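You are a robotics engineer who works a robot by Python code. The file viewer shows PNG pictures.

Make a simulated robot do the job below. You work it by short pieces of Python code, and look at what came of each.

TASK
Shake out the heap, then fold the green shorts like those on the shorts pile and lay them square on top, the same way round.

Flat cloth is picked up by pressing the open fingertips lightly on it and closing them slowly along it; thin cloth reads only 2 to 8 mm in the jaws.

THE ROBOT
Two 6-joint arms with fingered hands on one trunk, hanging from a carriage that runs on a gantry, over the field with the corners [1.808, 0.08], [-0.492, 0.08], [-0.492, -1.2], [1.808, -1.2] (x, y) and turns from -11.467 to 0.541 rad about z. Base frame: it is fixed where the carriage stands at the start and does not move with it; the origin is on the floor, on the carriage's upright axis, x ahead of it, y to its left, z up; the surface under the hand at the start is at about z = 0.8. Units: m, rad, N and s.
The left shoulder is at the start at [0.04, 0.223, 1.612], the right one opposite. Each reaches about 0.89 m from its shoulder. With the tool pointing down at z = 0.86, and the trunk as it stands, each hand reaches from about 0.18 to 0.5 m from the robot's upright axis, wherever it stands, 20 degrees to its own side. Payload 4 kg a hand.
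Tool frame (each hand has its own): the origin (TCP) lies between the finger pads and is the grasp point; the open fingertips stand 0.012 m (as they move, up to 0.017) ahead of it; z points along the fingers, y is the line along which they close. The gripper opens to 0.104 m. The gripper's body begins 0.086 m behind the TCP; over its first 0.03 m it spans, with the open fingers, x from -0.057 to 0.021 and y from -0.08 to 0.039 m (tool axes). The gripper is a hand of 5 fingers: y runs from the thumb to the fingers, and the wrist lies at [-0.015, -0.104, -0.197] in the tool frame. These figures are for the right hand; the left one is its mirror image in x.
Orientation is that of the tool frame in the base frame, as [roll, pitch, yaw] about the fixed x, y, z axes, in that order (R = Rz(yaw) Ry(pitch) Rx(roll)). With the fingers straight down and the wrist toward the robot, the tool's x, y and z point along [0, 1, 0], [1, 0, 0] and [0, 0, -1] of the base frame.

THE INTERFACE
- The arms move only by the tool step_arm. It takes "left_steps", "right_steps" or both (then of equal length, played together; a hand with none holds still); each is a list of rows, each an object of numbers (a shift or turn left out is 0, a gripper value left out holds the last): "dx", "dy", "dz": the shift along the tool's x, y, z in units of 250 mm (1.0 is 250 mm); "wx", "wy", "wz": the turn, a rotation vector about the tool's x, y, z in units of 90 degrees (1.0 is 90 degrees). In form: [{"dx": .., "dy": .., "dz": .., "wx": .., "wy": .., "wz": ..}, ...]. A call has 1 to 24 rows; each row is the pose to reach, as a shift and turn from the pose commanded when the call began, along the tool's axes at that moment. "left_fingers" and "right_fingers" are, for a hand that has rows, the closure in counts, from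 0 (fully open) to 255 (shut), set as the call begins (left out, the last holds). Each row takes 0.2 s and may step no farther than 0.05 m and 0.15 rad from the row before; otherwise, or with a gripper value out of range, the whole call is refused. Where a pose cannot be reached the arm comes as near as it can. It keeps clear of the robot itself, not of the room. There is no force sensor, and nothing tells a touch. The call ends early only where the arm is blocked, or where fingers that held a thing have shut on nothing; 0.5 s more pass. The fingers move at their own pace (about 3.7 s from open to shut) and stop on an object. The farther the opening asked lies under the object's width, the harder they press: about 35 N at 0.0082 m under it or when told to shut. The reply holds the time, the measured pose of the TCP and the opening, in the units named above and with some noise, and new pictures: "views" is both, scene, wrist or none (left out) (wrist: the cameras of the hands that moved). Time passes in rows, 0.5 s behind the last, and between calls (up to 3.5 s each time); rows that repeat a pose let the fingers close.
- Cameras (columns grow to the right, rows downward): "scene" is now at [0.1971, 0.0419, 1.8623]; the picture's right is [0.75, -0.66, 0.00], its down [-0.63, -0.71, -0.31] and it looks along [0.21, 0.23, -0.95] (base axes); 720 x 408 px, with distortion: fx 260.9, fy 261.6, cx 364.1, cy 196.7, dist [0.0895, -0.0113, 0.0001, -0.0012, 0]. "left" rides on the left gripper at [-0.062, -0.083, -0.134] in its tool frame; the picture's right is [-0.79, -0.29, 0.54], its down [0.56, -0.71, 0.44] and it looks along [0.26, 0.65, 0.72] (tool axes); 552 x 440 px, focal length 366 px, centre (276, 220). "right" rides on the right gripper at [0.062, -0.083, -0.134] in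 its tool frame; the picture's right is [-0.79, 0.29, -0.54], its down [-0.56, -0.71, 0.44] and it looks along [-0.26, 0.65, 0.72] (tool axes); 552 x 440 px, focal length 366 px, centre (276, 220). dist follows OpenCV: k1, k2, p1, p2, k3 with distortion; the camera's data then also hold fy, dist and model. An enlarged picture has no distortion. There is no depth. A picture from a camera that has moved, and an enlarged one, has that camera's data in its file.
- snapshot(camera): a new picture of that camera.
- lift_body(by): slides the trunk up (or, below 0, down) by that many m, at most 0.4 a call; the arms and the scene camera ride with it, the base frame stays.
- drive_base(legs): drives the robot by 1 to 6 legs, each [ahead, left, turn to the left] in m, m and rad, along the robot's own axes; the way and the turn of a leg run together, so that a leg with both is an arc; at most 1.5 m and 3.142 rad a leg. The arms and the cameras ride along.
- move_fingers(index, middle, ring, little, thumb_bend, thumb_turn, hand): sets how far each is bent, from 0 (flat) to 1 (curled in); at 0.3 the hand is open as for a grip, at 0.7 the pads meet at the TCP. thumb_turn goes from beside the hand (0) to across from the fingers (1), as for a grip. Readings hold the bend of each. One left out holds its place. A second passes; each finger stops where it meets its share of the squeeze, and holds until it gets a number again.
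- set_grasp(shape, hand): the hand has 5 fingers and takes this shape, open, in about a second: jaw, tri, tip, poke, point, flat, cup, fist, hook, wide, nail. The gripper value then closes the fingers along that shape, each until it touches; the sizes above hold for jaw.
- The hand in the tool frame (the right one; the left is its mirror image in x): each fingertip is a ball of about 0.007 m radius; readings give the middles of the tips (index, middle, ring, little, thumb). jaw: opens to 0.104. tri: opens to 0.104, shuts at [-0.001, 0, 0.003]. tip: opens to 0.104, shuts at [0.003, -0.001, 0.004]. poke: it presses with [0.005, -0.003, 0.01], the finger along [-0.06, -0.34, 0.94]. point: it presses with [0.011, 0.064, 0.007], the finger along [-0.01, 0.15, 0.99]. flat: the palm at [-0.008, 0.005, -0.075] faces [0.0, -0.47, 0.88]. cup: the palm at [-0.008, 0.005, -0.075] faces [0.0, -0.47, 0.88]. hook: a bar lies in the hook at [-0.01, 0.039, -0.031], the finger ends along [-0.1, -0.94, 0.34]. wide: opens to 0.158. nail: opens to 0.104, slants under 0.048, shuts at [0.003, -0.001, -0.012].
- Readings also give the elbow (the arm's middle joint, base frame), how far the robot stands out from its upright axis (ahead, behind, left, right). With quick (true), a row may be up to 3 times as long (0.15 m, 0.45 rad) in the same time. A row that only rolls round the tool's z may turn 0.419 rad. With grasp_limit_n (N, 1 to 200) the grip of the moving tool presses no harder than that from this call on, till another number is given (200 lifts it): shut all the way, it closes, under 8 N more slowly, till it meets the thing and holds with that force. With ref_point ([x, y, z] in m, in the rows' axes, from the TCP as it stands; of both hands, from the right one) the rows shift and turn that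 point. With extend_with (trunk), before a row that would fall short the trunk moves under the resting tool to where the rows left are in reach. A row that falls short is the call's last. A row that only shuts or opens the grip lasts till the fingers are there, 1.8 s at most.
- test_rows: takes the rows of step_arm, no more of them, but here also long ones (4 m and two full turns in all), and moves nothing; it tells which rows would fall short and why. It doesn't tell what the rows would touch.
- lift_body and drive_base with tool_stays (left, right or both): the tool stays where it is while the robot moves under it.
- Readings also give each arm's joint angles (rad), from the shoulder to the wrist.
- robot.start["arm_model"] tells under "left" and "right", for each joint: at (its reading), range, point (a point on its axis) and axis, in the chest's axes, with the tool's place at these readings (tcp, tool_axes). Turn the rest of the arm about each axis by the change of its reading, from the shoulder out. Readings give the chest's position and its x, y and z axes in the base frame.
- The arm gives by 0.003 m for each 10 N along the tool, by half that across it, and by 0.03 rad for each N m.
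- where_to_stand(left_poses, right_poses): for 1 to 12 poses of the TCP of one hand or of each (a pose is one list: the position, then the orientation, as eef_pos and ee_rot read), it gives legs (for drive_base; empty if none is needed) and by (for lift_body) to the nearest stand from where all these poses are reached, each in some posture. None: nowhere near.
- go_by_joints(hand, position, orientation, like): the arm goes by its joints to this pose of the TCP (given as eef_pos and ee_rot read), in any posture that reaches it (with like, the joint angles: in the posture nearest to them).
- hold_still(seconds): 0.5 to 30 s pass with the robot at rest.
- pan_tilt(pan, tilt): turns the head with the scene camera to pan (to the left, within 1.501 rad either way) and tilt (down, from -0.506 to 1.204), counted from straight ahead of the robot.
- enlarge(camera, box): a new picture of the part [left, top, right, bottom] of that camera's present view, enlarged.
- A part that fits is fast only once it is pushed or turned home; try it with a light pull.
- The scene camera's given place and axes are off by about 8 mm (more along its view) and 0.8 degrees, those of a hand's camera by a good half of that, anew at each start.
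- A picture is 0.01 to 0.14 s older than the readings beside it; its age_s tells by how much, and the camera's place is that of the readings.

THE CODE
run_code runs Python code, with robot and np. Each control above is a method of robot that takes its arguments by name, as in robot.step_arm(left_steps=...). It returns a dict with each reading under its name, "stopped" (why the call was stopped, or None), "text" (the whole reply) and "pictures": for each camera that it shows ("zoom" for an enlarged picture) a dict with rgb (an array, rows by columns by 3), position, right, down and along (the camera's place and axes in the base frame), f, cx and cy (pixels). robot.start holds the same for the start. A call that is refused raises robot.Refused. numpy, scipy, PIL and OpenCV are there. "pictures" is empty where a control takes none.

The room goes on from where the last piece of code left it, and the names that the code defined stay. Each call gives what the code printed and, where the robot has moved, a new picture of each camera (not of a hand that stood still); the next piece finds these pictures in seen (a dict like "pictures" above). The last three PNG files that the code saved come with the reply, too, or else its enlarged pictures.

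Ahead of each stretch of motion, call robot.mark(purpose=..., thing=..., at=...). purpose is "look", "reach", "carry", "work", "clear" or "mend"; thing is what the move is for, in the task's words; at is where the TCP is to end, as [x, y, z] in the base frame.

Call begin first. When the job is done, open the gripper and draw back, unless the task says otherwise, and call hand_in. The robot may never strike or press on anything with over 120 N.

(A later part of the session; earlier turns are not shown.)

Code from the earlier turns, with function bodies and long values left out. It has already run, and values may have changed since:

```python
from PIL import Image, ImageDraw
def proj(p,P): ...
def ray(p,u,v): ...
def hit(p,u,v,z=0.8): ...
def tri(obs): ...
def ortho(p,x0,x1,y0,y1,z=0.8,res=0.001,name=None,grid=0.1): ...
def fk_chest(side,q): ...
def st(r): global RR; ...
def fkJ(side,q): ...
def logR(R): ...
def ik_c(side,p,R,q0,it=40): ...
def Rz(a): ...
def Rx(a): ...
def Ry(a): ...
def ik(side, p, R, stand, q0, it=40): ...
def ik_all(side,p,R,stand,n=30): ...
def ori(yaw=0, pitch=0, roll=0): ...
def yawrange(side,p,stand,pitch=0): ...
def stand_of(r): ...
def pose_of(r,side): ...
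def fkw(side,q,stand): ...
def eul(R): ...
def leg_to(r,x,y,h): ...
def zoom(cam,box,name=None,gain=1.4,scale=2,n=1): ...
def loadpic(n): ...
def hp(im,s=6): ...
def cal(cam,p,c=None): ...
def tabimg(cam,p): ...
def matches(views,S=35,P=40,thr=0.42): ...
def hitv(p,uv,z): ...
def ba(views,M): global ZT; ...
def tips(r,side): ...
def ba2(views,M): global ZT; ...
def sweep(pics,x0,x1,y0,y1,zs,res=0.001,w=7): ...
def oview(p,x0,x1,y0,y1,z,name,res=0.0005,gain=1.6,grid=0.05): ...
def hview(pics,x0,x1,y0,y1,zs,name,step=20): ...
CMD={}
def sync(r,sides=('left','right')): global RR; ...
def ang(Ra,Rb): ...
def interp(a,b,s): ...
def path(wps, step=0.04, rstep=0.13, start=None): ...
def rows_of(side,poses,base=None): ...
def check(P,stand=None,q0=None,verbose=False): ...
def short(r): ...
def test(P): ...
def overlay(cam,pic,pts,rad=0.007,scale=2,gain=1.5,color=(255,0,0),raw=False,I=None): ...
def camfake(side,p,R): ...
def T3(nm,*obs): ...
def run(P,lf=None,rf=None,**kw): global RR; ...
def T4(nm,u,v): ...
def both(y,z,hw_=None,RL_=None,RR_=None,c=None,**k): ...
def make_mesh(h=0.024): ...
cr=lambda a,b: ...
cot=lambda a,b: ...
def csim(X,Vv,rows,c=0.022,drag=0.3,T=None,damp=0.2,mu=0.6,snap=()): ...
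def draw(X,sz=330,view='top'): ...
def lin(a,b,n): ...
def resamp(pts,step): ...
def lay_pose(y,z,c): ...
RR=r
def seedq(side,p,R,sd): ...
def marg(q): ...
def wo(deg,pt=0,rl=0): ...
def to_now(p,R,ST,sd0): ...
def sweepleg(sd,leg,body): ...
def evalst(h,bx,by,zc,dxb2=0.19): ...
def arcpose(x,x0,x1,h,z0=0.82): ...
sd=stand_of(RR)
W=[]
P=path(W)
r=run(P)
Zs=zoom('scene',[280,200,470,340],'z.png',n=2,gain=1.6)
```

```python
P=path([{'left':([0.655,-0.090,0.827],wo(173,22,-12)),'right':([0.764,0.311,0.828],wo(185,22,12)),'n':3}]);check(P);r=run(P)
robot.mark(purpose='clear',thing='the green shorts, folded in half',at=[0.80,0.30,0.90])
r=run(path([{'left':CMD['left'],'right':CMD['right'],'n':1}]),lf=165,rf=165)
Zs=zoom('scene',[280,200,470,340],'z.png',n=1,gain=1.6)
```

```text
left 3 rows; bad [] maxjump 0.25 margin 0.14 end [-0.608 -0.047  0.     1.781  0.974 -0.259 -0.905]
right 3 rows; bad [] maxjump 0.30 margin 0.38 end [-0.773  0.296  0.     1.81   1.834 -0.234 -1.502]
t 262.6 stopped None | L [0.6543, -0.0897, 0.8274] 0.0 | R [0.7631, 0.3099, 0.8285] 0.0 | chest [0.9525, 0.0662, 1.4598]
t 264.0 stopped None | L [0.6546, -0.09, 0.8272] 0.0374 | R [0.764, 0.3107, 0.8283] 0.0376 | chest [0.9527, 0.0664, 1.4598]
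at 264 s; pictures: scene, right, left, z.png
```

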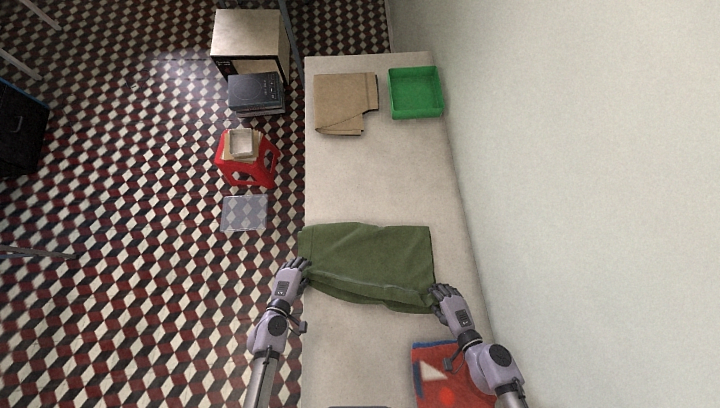

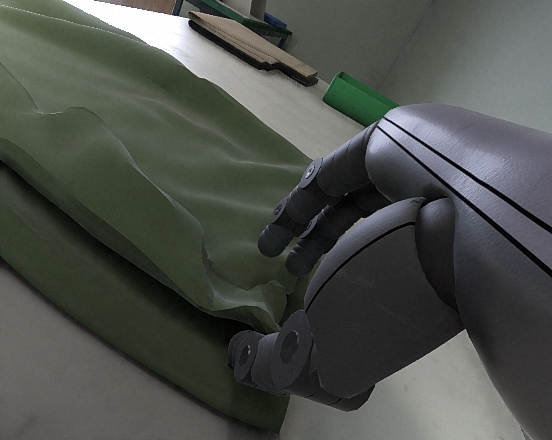

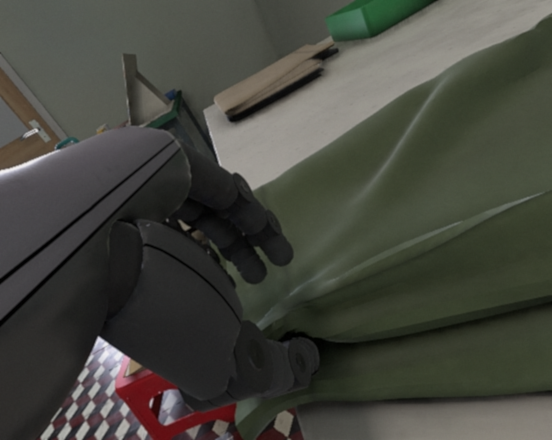

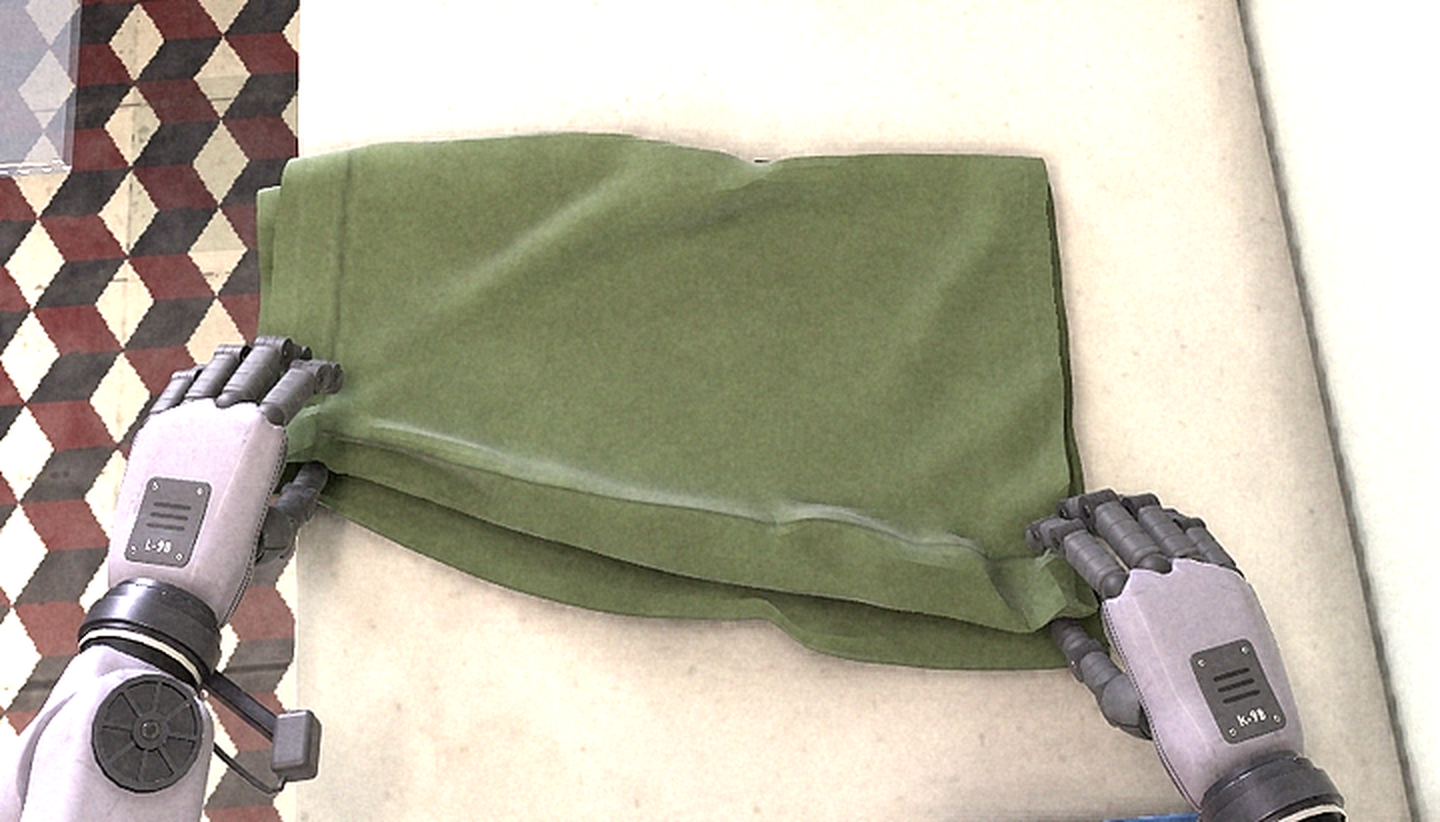

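```python
pl,pr_=CMD['left'][0],CMD['right'][0]
P=path([{'left':(pl+[0.022,0,0.006],wo(173,15,-12)),'right':(pr_+[0.022,0,0.006],wo(185,15,12)),'n':2},{'left':(pl+[0.035,0,0.09],wo(160,5,-12)),'right':(pr_+[0.03,-0.01,0.09],wo(195,5,12)),'step':0.03}]);check(P);r=run(P)
Zs16=zoom('scene',[280,200,470,340],'z.png',n=2,gain=1.6)
oview(cal('scene',Zs16),0.4,0.9,-0.16,0.42,0.81,'o.png',res=0.0006,gain=1.4)
Zr16=zoom('right',[0,130,310,440],'z2.png',gain=1.8,n=2)
```

```text
left 5 rows; bad [] maxjump 0.22 margin 0.08 end [-0.679 -0.088  0.     2.196  0.426 -0.905 -0.454]
right 5 rows; bad [] maxjump 0.46 margin 0.23 end [-0.924  0.209  0.     2.251  0.622 -0.671 -0.423]
t 265.6 stopped None | L [0.6906, -0.0905, 0.917] 0.0371 | R [0.7945, 0.3015, 0.9185] 0.0376 | chest [0.9528, 0.0664, 1.4598]
at 266 s; pictures: scene, right, left, z.png, o.png, z2.png
```

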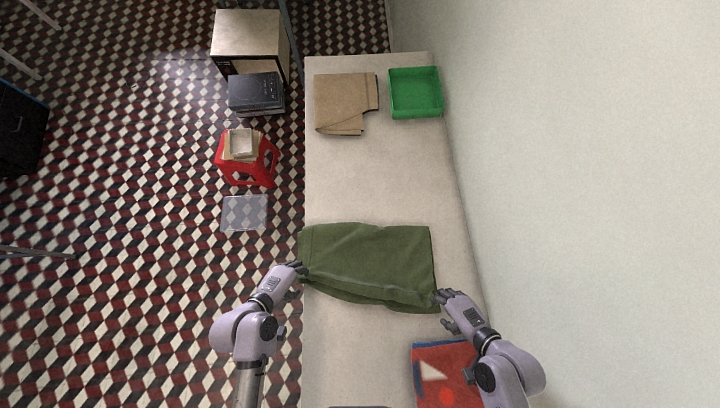

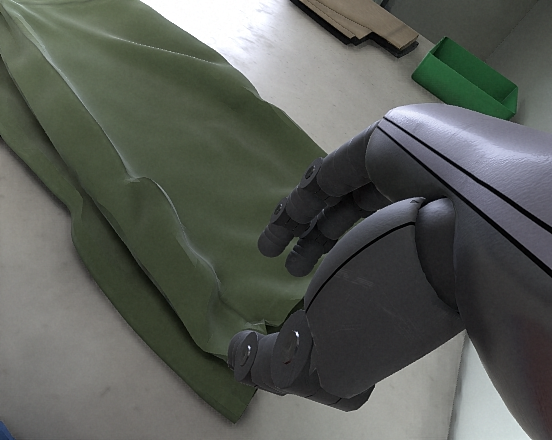

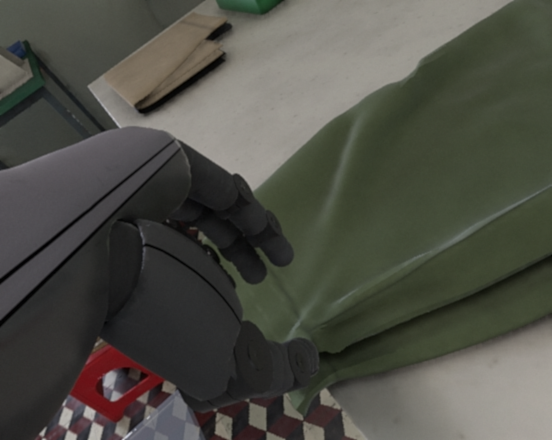

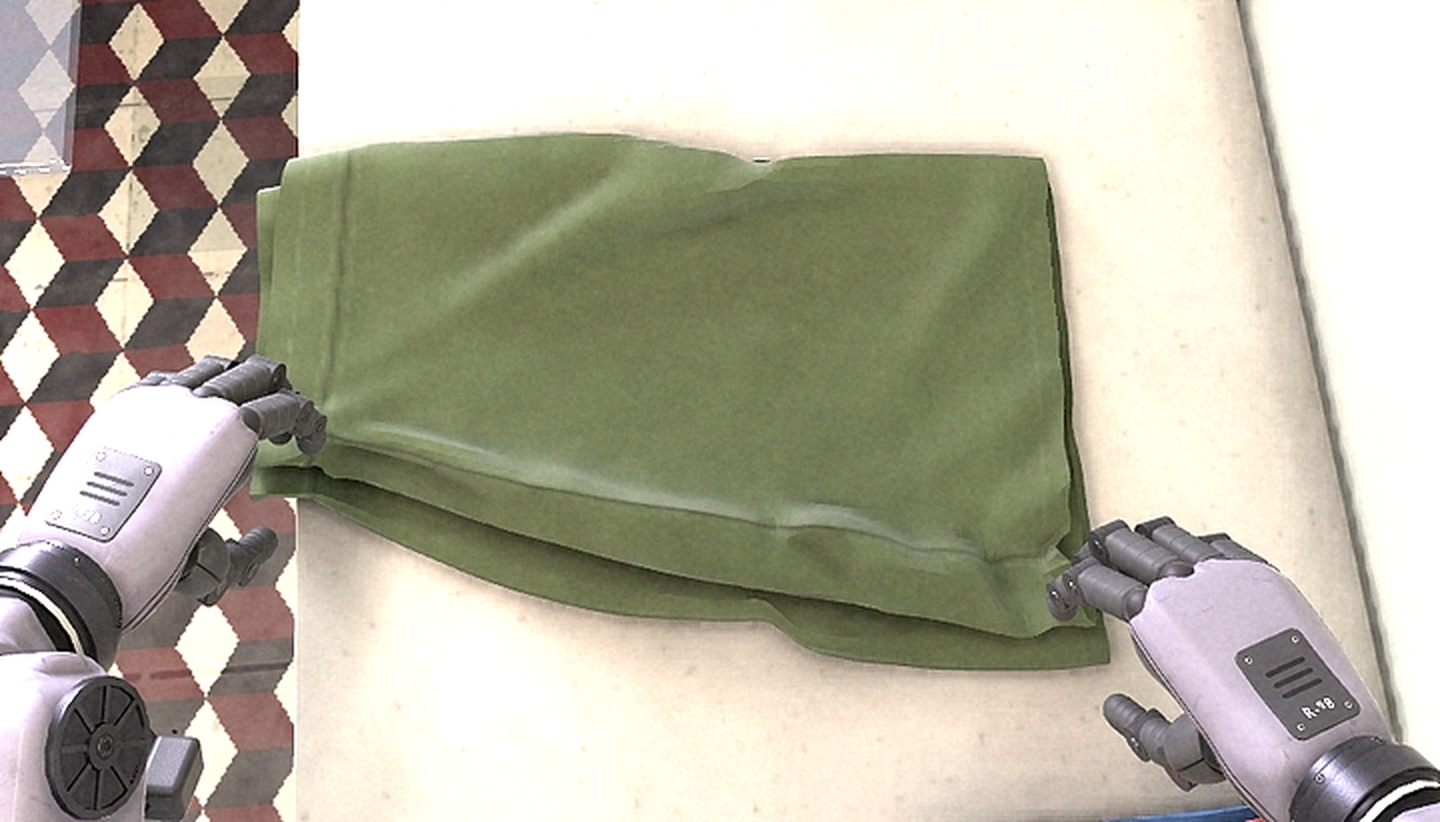

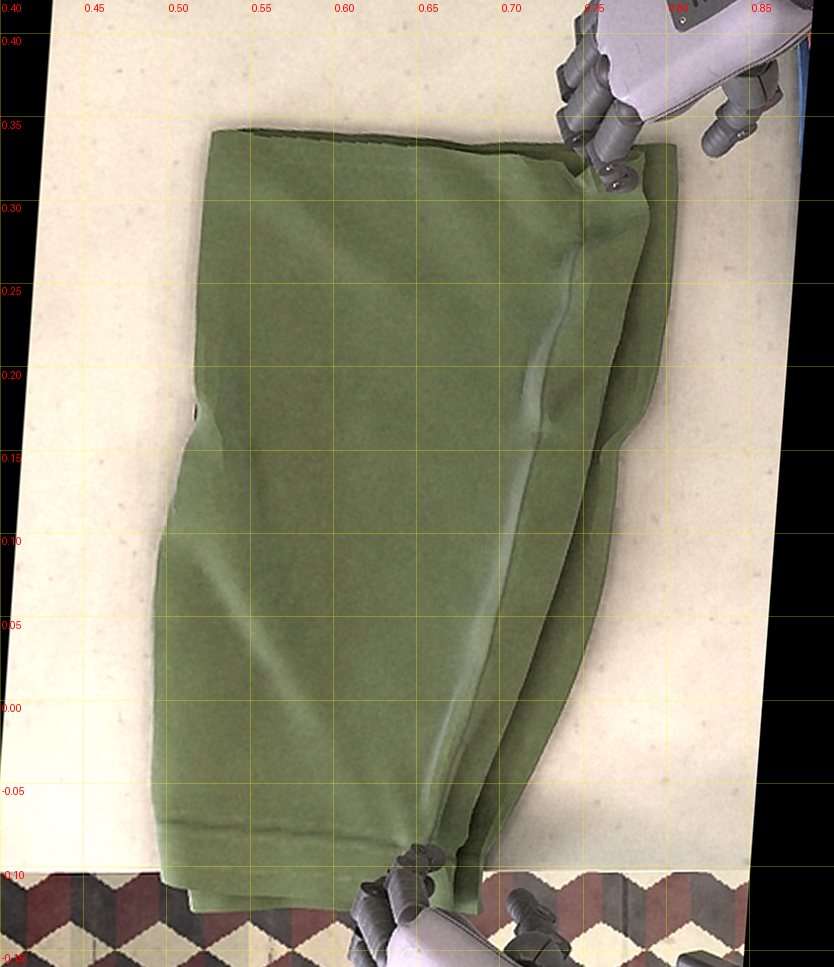

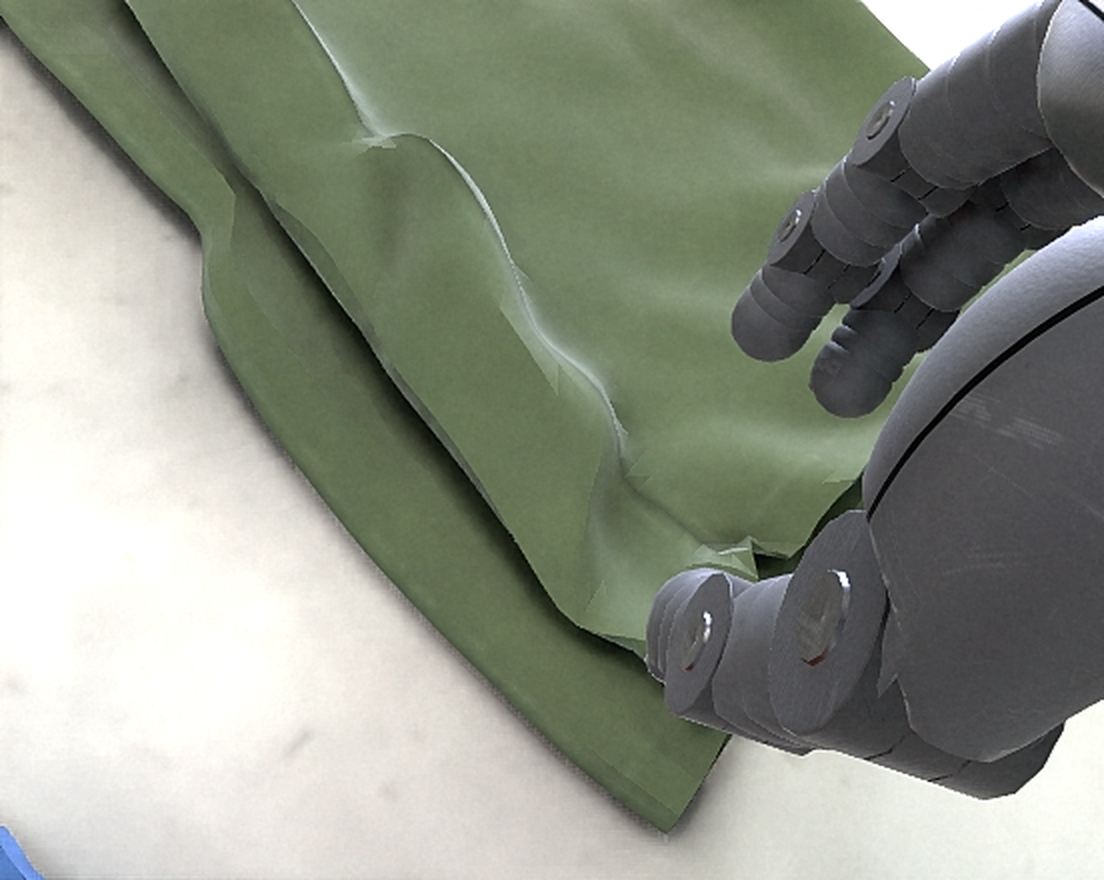

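```python
print(RR['stands out'])
Zr17=robot.snapshot(camera='right')['pictures']['right']
leg=leg_to(RR,0.56,-0.24,np.pi/2);sw=sweepleg(stand_of(RR),leg,[[0.33,0.2],[0.23,-0.31],[0.0,-0.37],[-0.28,-0.33],[-0.28,0.3]]);print(leg,sw)
assert sw[:,2].max()<0.46 and sw[:,1].max()<0.07
robot.mark(purpose='reach',thing='rolled side seam of the green shorts',at=[0.73,0.22,0.825])
r=robot.drive_base(legs=[leg]);sync(r);st(r)
Zs17=zoom('scene',[320,180,460,340],'z.png',n=3,gain=1.6,scale=2.4)
```

```text
[0.31, 0.28, 0.32, 0.37]
[0.047740181467430434, 0.5459999372775938, -1.4993321110311966] [[ 0.953  0.066  0.435]
 [ 0.94   0.013  0.374]
 [ 0.92  -0.038  0.335]
 [ 0.892 -0.085  0.299]
 [ 0.857 -0.127  0.259]
 [ 0.817 -0.164  0.216]
 [ 0.771 -0.194  0.17 ]
 [ 0.721 -0.218  0.124]
 [ 0.669 -0.233  0.078]
 [ 0.615 -0.241  0.056]
 [ 0.56  -0.24   0.09 ]]
stopped None; time_s 269.9; left_eef_pos [0.395, 0.0277, 0.9168]; left_ee_rot [3.052, 0.21, 2.816]; left_grip_width 0.0371; right_eef_pos [0.7906, -0.0606, 0.918]; right_ee_rot [3.049, -0.207, -2.821]; right_grip_width 0.0376; left_joint angles [-0.681, -0.086, 0.0, 2.196, 0.426, -0.902, -0.45]; right_joint angles [-0.927, 0.213, 0.0, 2.25, 0.628, -0.663, -0.428]; robot x, y, heading [0.5656, -0.2302, 1.542]; chest position [0.5622, -0.2282, 1.4598]; head pan, tilt [0.0, 1.199];
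at 270 s; pictures: scene, right, left, z.png
```

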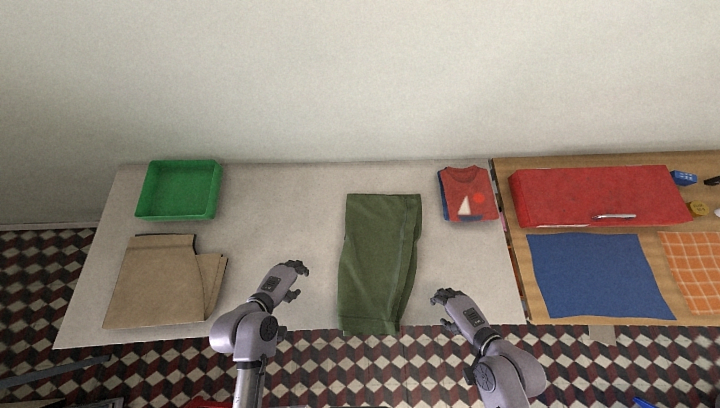

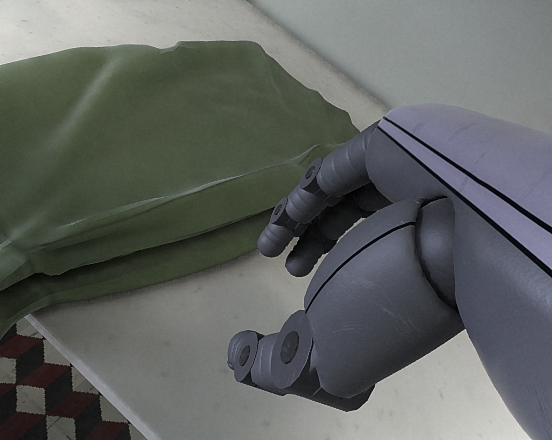

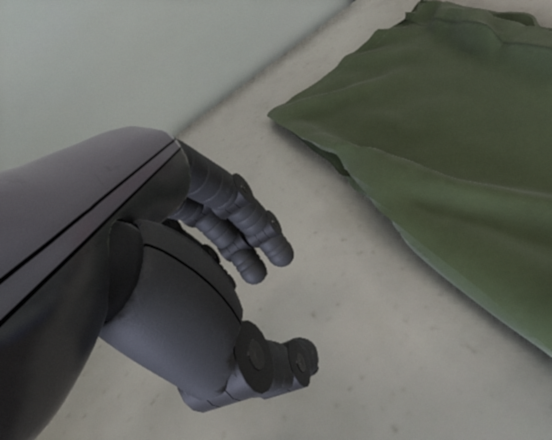

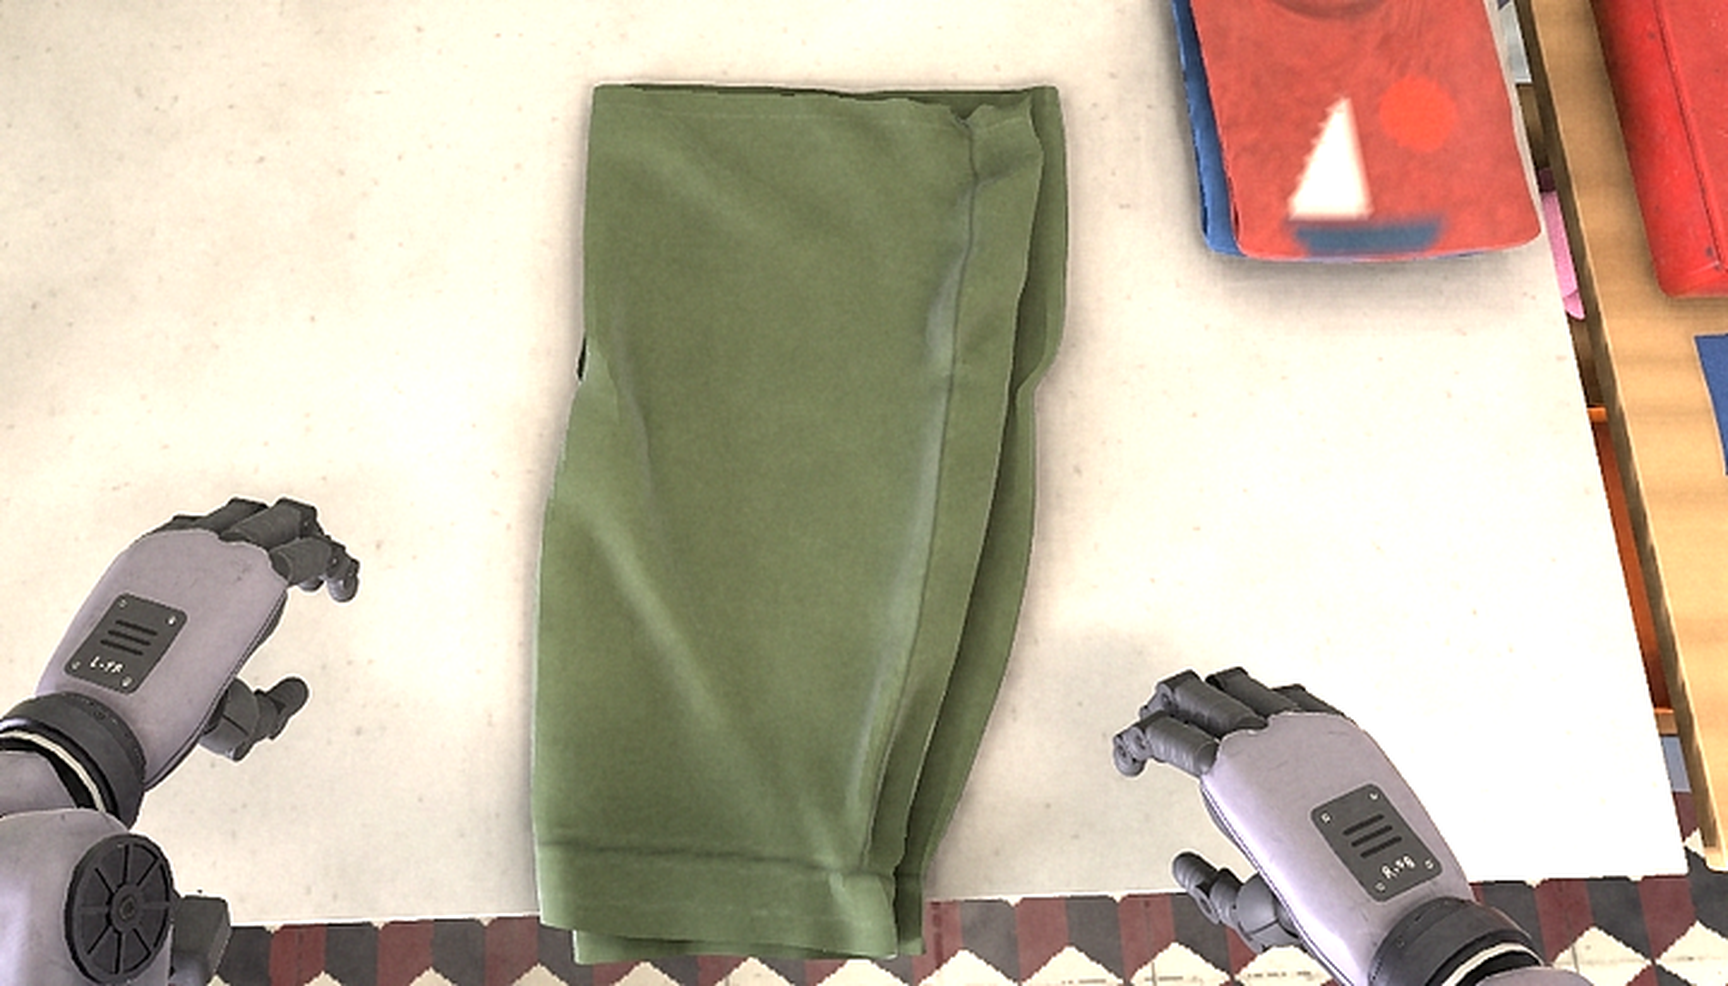

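```python
pics=[cal('scene',Zs17),cal('scene',Zs16)]
H,Q=hview(pics,0.48,0.84,0.04,0.36,np.arange(0.795,0.86,0.001),'o.png',step=14)
Zr18=zoom('right',[0,110,360,400],'z.png',gain=1.8,n=2)
a=cal('scene',Zs17);b=cal('right',Zr16)
def T5(nm,u,v):
    X,e=tri([(a,u[0]/2.4,u[1]/2.4),(b,v[0]/2,v[1]/2)]);print(nm,X,[x.tolist() for x in e]);return X
T5('seam notch',(950,375),(372,135));T5('seam dent',(975,178),(625,475));T5('bottom corner',(1057,88),(668,830));T5('outer bulge',(1042,152),(578,625));T5('seam end',(968,122),(752,555))
Zs18=zoom('scene',[335,290,415,342],'z2.png',n=3,gain=1.7)
```

```text
seam notch [0.723 0.161 0.82 ] [[-0.4, -0.4], [-1.6, -0.2]]
seam dent [0.749 0.278 0.812] [[-0.2, -0.2], [-0.8, -0.1]]
bottom corner [0.805 0.336 0.804] [[-0.2, -0.5], [-2.0, -0.5]]
outer bulge [0.789 0.292 0.816] [[-0.5, -0.8], [-2.8, -0.4]]
seam end [0.747 0.314 0.816] [[-0.7, -1.8], [-5.3, -1.4]]
at 270 s; pictures: o.png, z.png, z2.png
```

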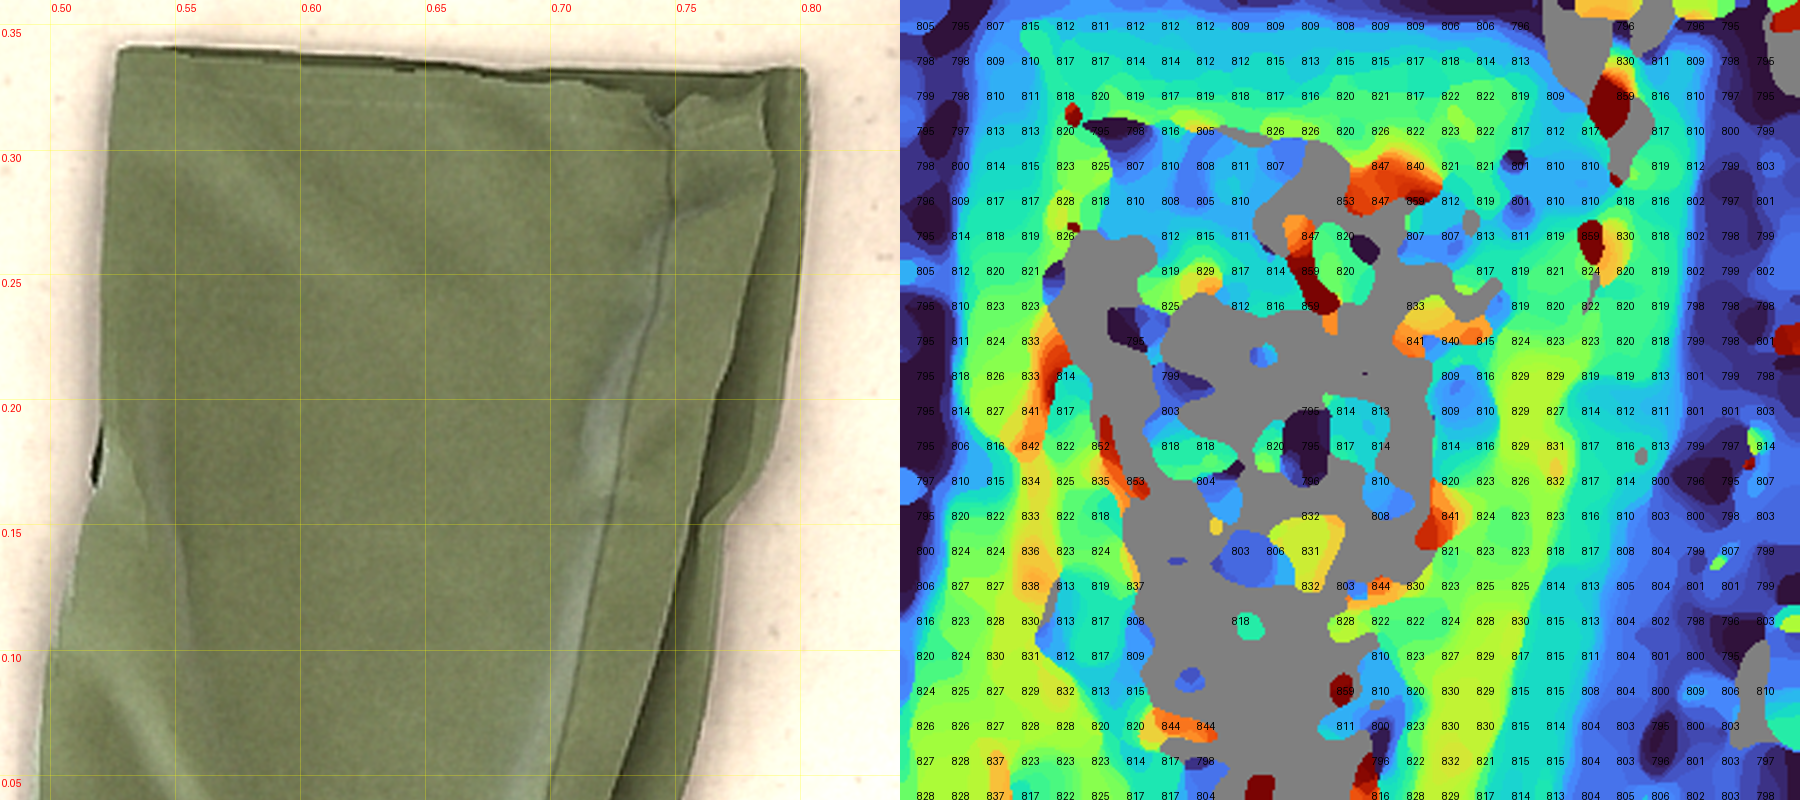

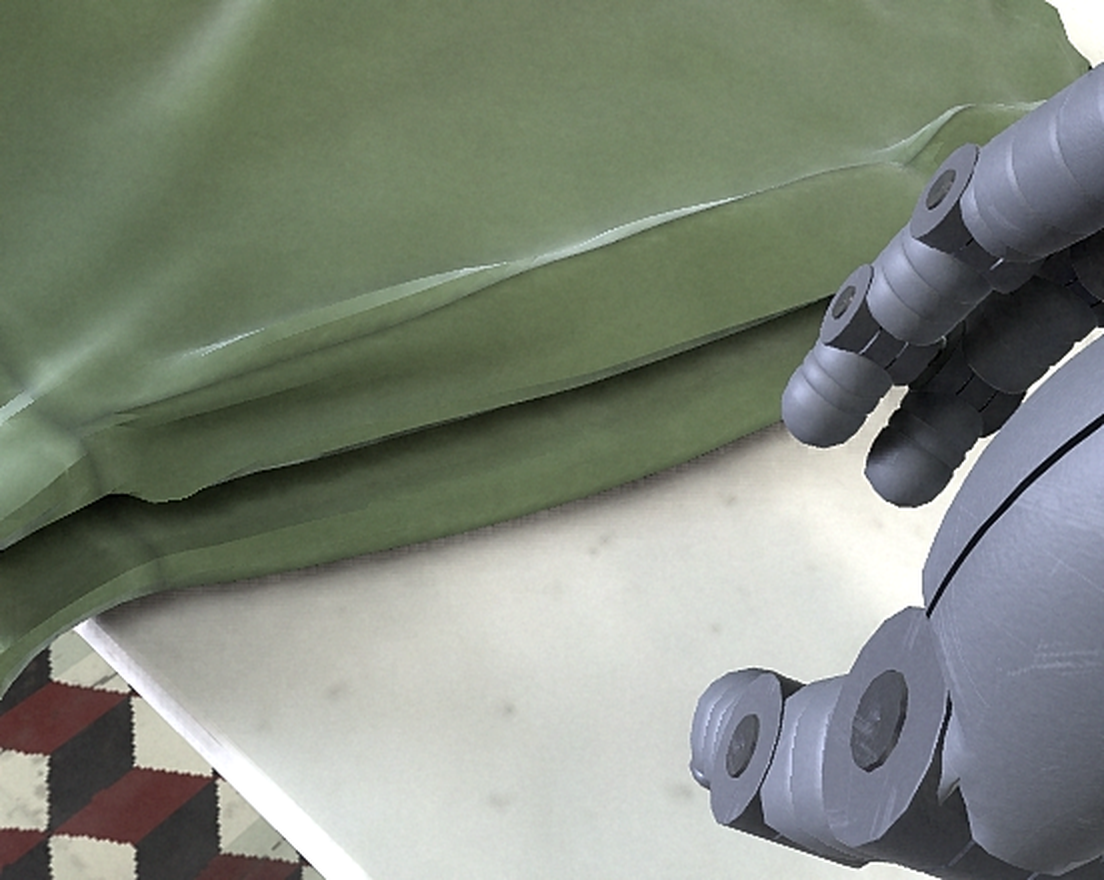

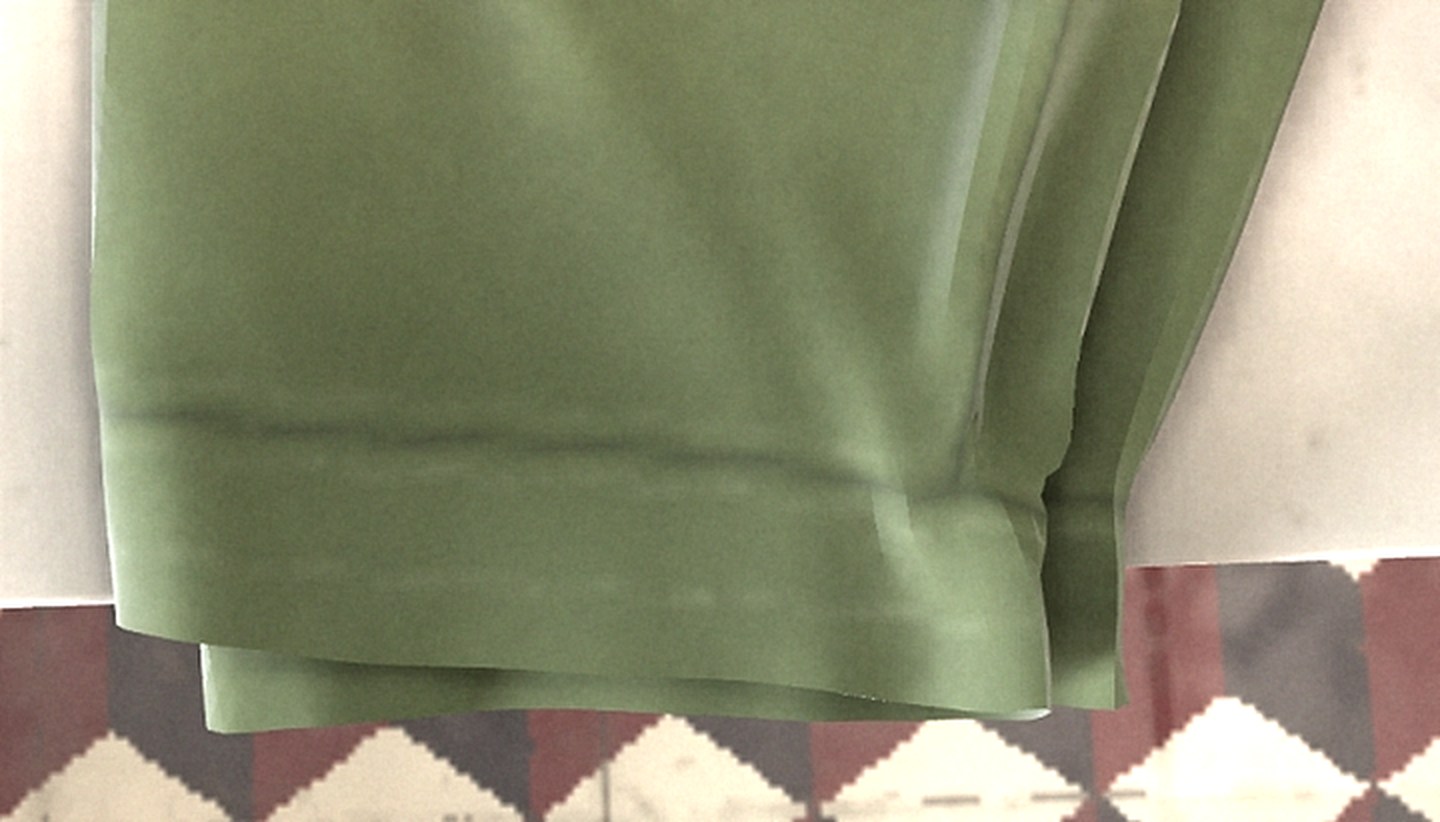

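```python
G=np.array([0.729,0.212,0.822]);RG=wo(168,-4,0)
robot.mark(purpose='mend',thing='rolled side seam of the green shorts',at=G.tolist())
P=path([{'right':(G+[0,-0.01,0.055],RG)},{'right':(G,RG),'step':0.02}]);check(P);r=run(P,rf=165)
Zr=zoom('right',[130,180,390,440],'z.png',gain=1.8,scale=1.5)
r=run(path([{'right':(G,RG),'n':1}]),rf=255);print(r['right_bend'])
r=run(path([{'right':(G+[0.012,-0.002,0.018],wo(168,4,0)),'n':2}]))
Zr=zoom('right',[60,130,370,440],'z2.png',gain=1.8,scale=1.8)
```

```text
right 12 rows; bad [] maxjump 0.15 margin 0.11 end [ 0.224 -0.065  0.     1.21   0.515 -1.348 -1.477]
t 272.8 stopped None | L [0.395, 0.0278, 0.9168] 0.0371 | R [0.729, 0.212, 0.8229] 0.0376 | chest [0.562, -0.2281, 1.4599]
t 275.3 stopped None | L [0.3949, 0.0278, 0.9168] 0.0371 | R [0.7288, 0.212, 0.8227] 0.0 | chest [0.562, -0.2281, 1.4598]
[0.7, 0.71, 0.72, 0.72, 0.7, 1.0]
t 276.3 stopped None | L [0.3946, 0.0278, 0.9168] 0.0371 | R [0.7402, 0.2102, 0.8403] 0.0 | chest [0.5618, -0.2282, 1.4598]
at 276 s; pictures: scene, right, z.png, z2.png
```

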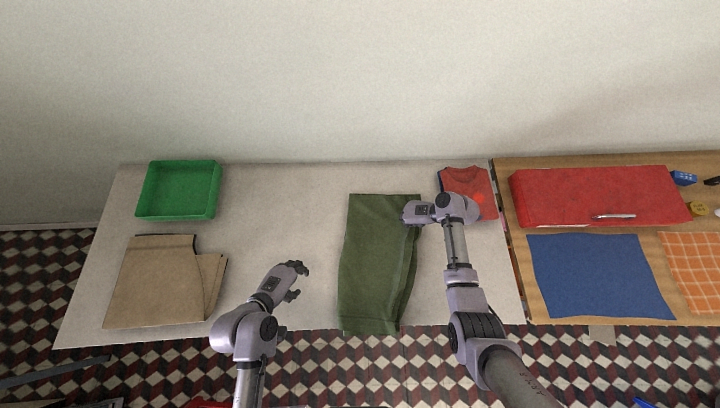

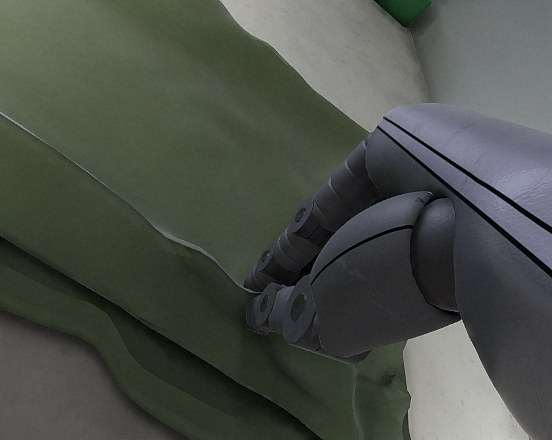

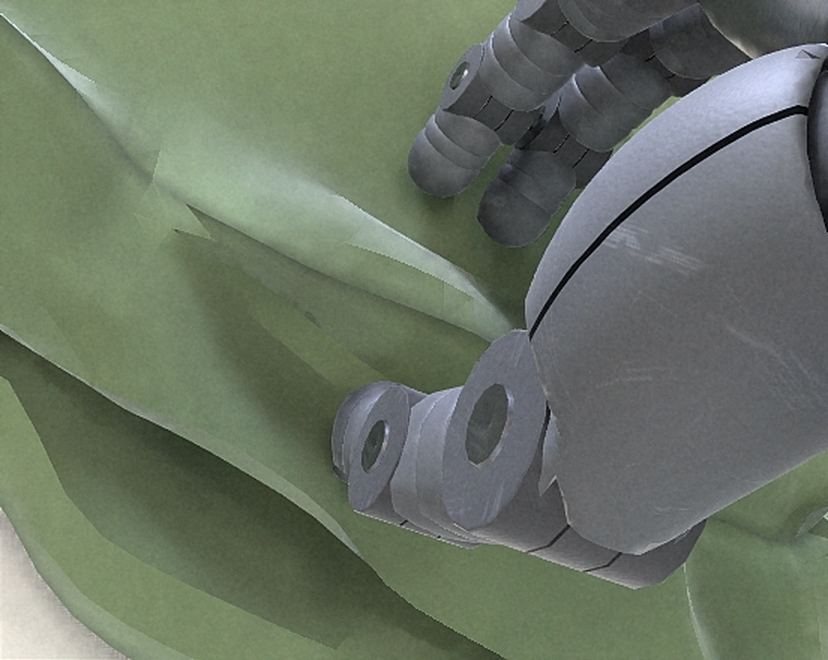

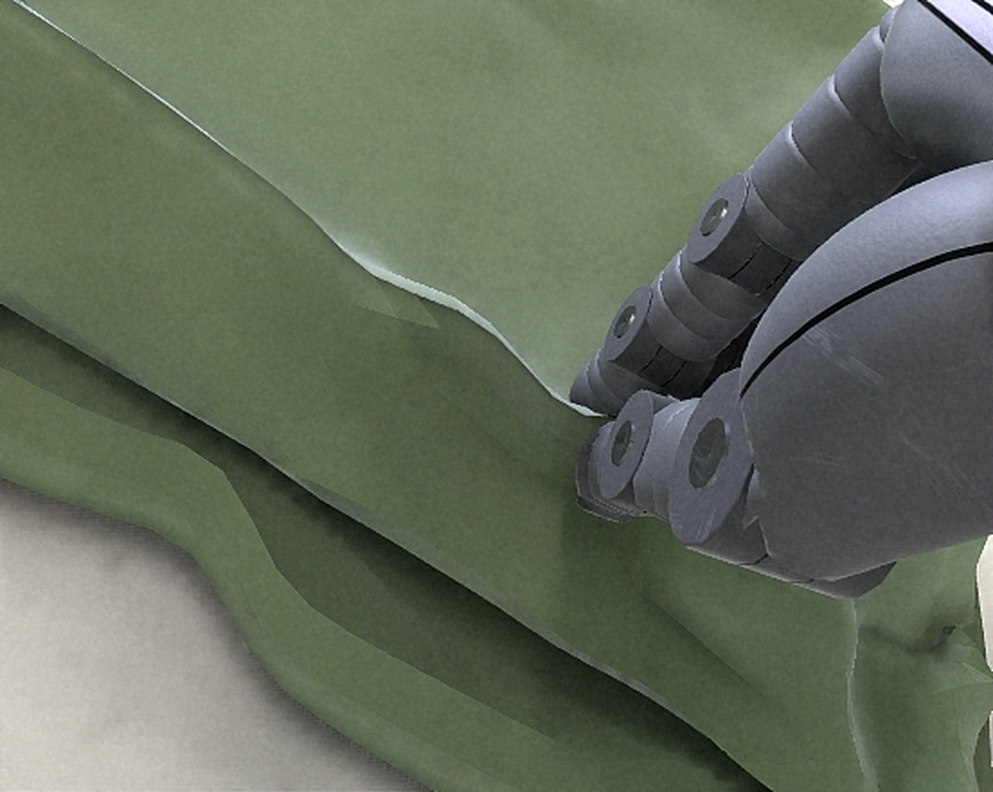

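```python
r=run(path([{'right':([0.765,0.207,0.838],wo(168,14,0)),'n':3}]))
Zs=zoom('scene',[320,180,460,340],n=1)
oview(cal('scene',Zs),0.45,0.87,-0.16,0.38,0.812,'o.png',res=0.0006,gain=1.4)
Zr=zoom('right',[60,130,370,440],'z2.png',gain=1.8,scale=1.5)
```

```text
t 277.4 stopped None | L [0.3947, 0.0278, 0.9168] 0.0371 | R [0.7644, 0.2074, 0.8382] 0.0 | chest [0.5618, -0.2282, 1.4598]
at 278 s; pictures: scene, right, o.png, z2.png
```

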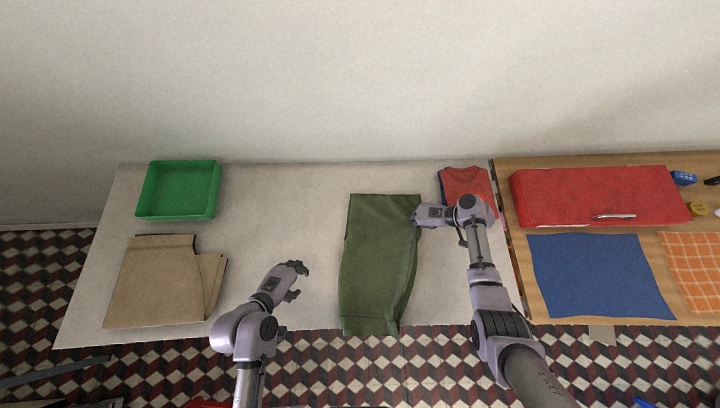

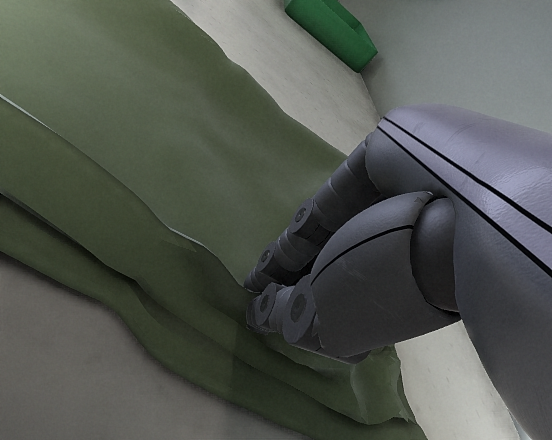

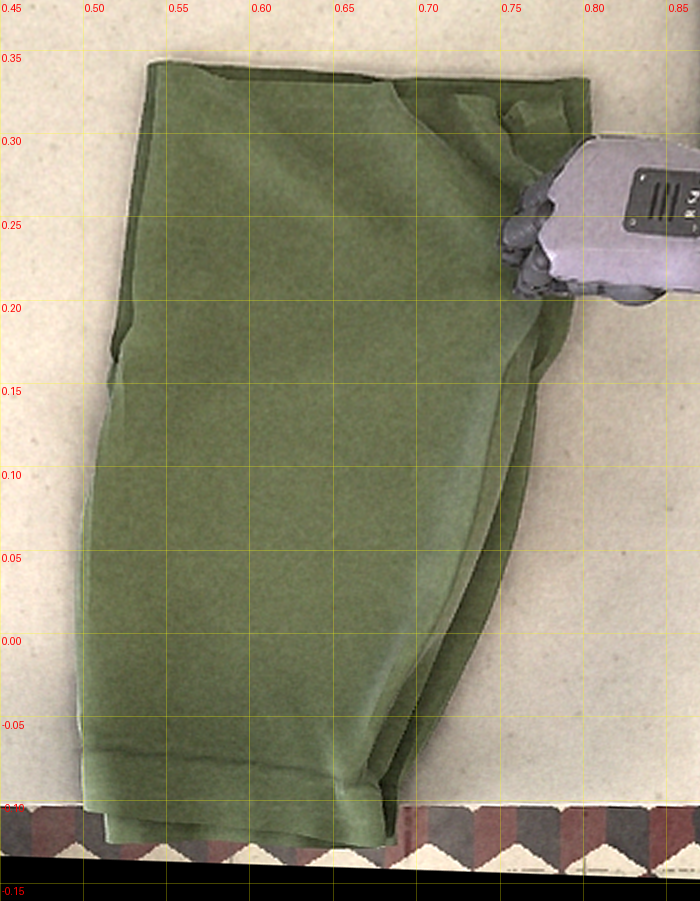

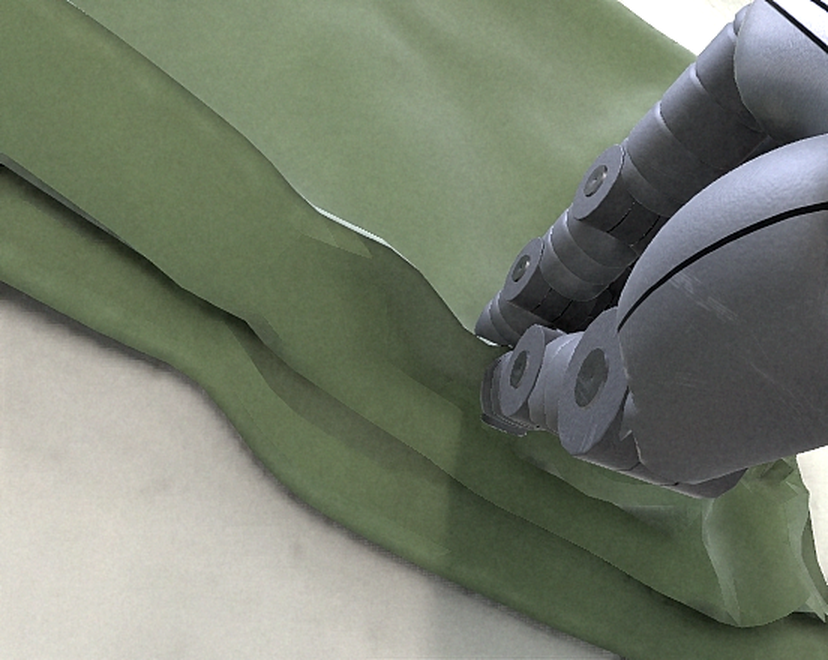

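```python
st(RR)
print(CMD)
```

```text
stopped None; time_s 277.4; left_eef_pos [0.3947, 0.0278, 0.9168]; left_ee_rot [3.052, 0.21, 2.816]; left_grip_width 0.0371; right_eef_pos [0.7644, 0.2074, 0.8382]; right_ee_rot [2.894, -0.002, -1.783]; right_grip_width 0.0; left_joint angles [-0.681, -0.086, 0.0, 2.196, 0.428, -0.902, -0.45]; right_joint angles [0.215, 0.159, 0.0, 1.18, 1.068, -1.372, -1.63]; robot x, y, heading [0.5654, -0.2301, 1.542]; chest position [0.5618, -0.2282, 1.4598]; head pan, tilt [0.0, 1.199]; 
{'left': (array([0.395, 0.028, 0.917]), array([[-0.927,  0.301,  0.225],
       [ 0.313,  0.95 ,  0.018],
       [-0.208,  0.088, -0.974]])), 'right': (array([0.765, 0.207, 0.838]), array([[-0.208, -0.949, -0.237],
       [-0.978,  0.202,  0.05 ],
       [-0.   ,  0.242, -0.97 ]]))}
at 278 s; pictures: none, as the robot has not moved
```

```python
S=robot.snapshot(camera='scene')['pictures']['scene']
c=cal('scene',S)
pts=np.array([[0.42,-0.16,0.8],[0.42,0.45,0.8],[0.92,0.45,0.8],[0.92,-0.16,0.8]])
uv=np.array([proj(c,p) for p in pts]);print(uv)
box=[max(0,uv[:,0].min()),max(0,uv[:,1].min()),min(720,uv[:,0].max()),min(408,uv[:,1].max())]
Z=zoom('scene',box,'z.png',gain=1.5,scale=1.5,n=3)
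oview(cal('scene',Z),0.42,0.92,-0.16,0.45,0.808,'o.png',res=0.0006)
Rr=robot.snapshot(camera='right')['pictures']['right']
Image.fromarray(np.clip(Rr['rgb']*1.4,0,255).astype(np.uint8)).resize((1104,880),Image.LANCZOS).save('r.png')
```

```text
[[312.595 350.302]
 [319.472 169.697]
 [446.043 166.412]
 [476.69  345.102]]
at 278 s; pictures: z.png, o.png, r.png
```

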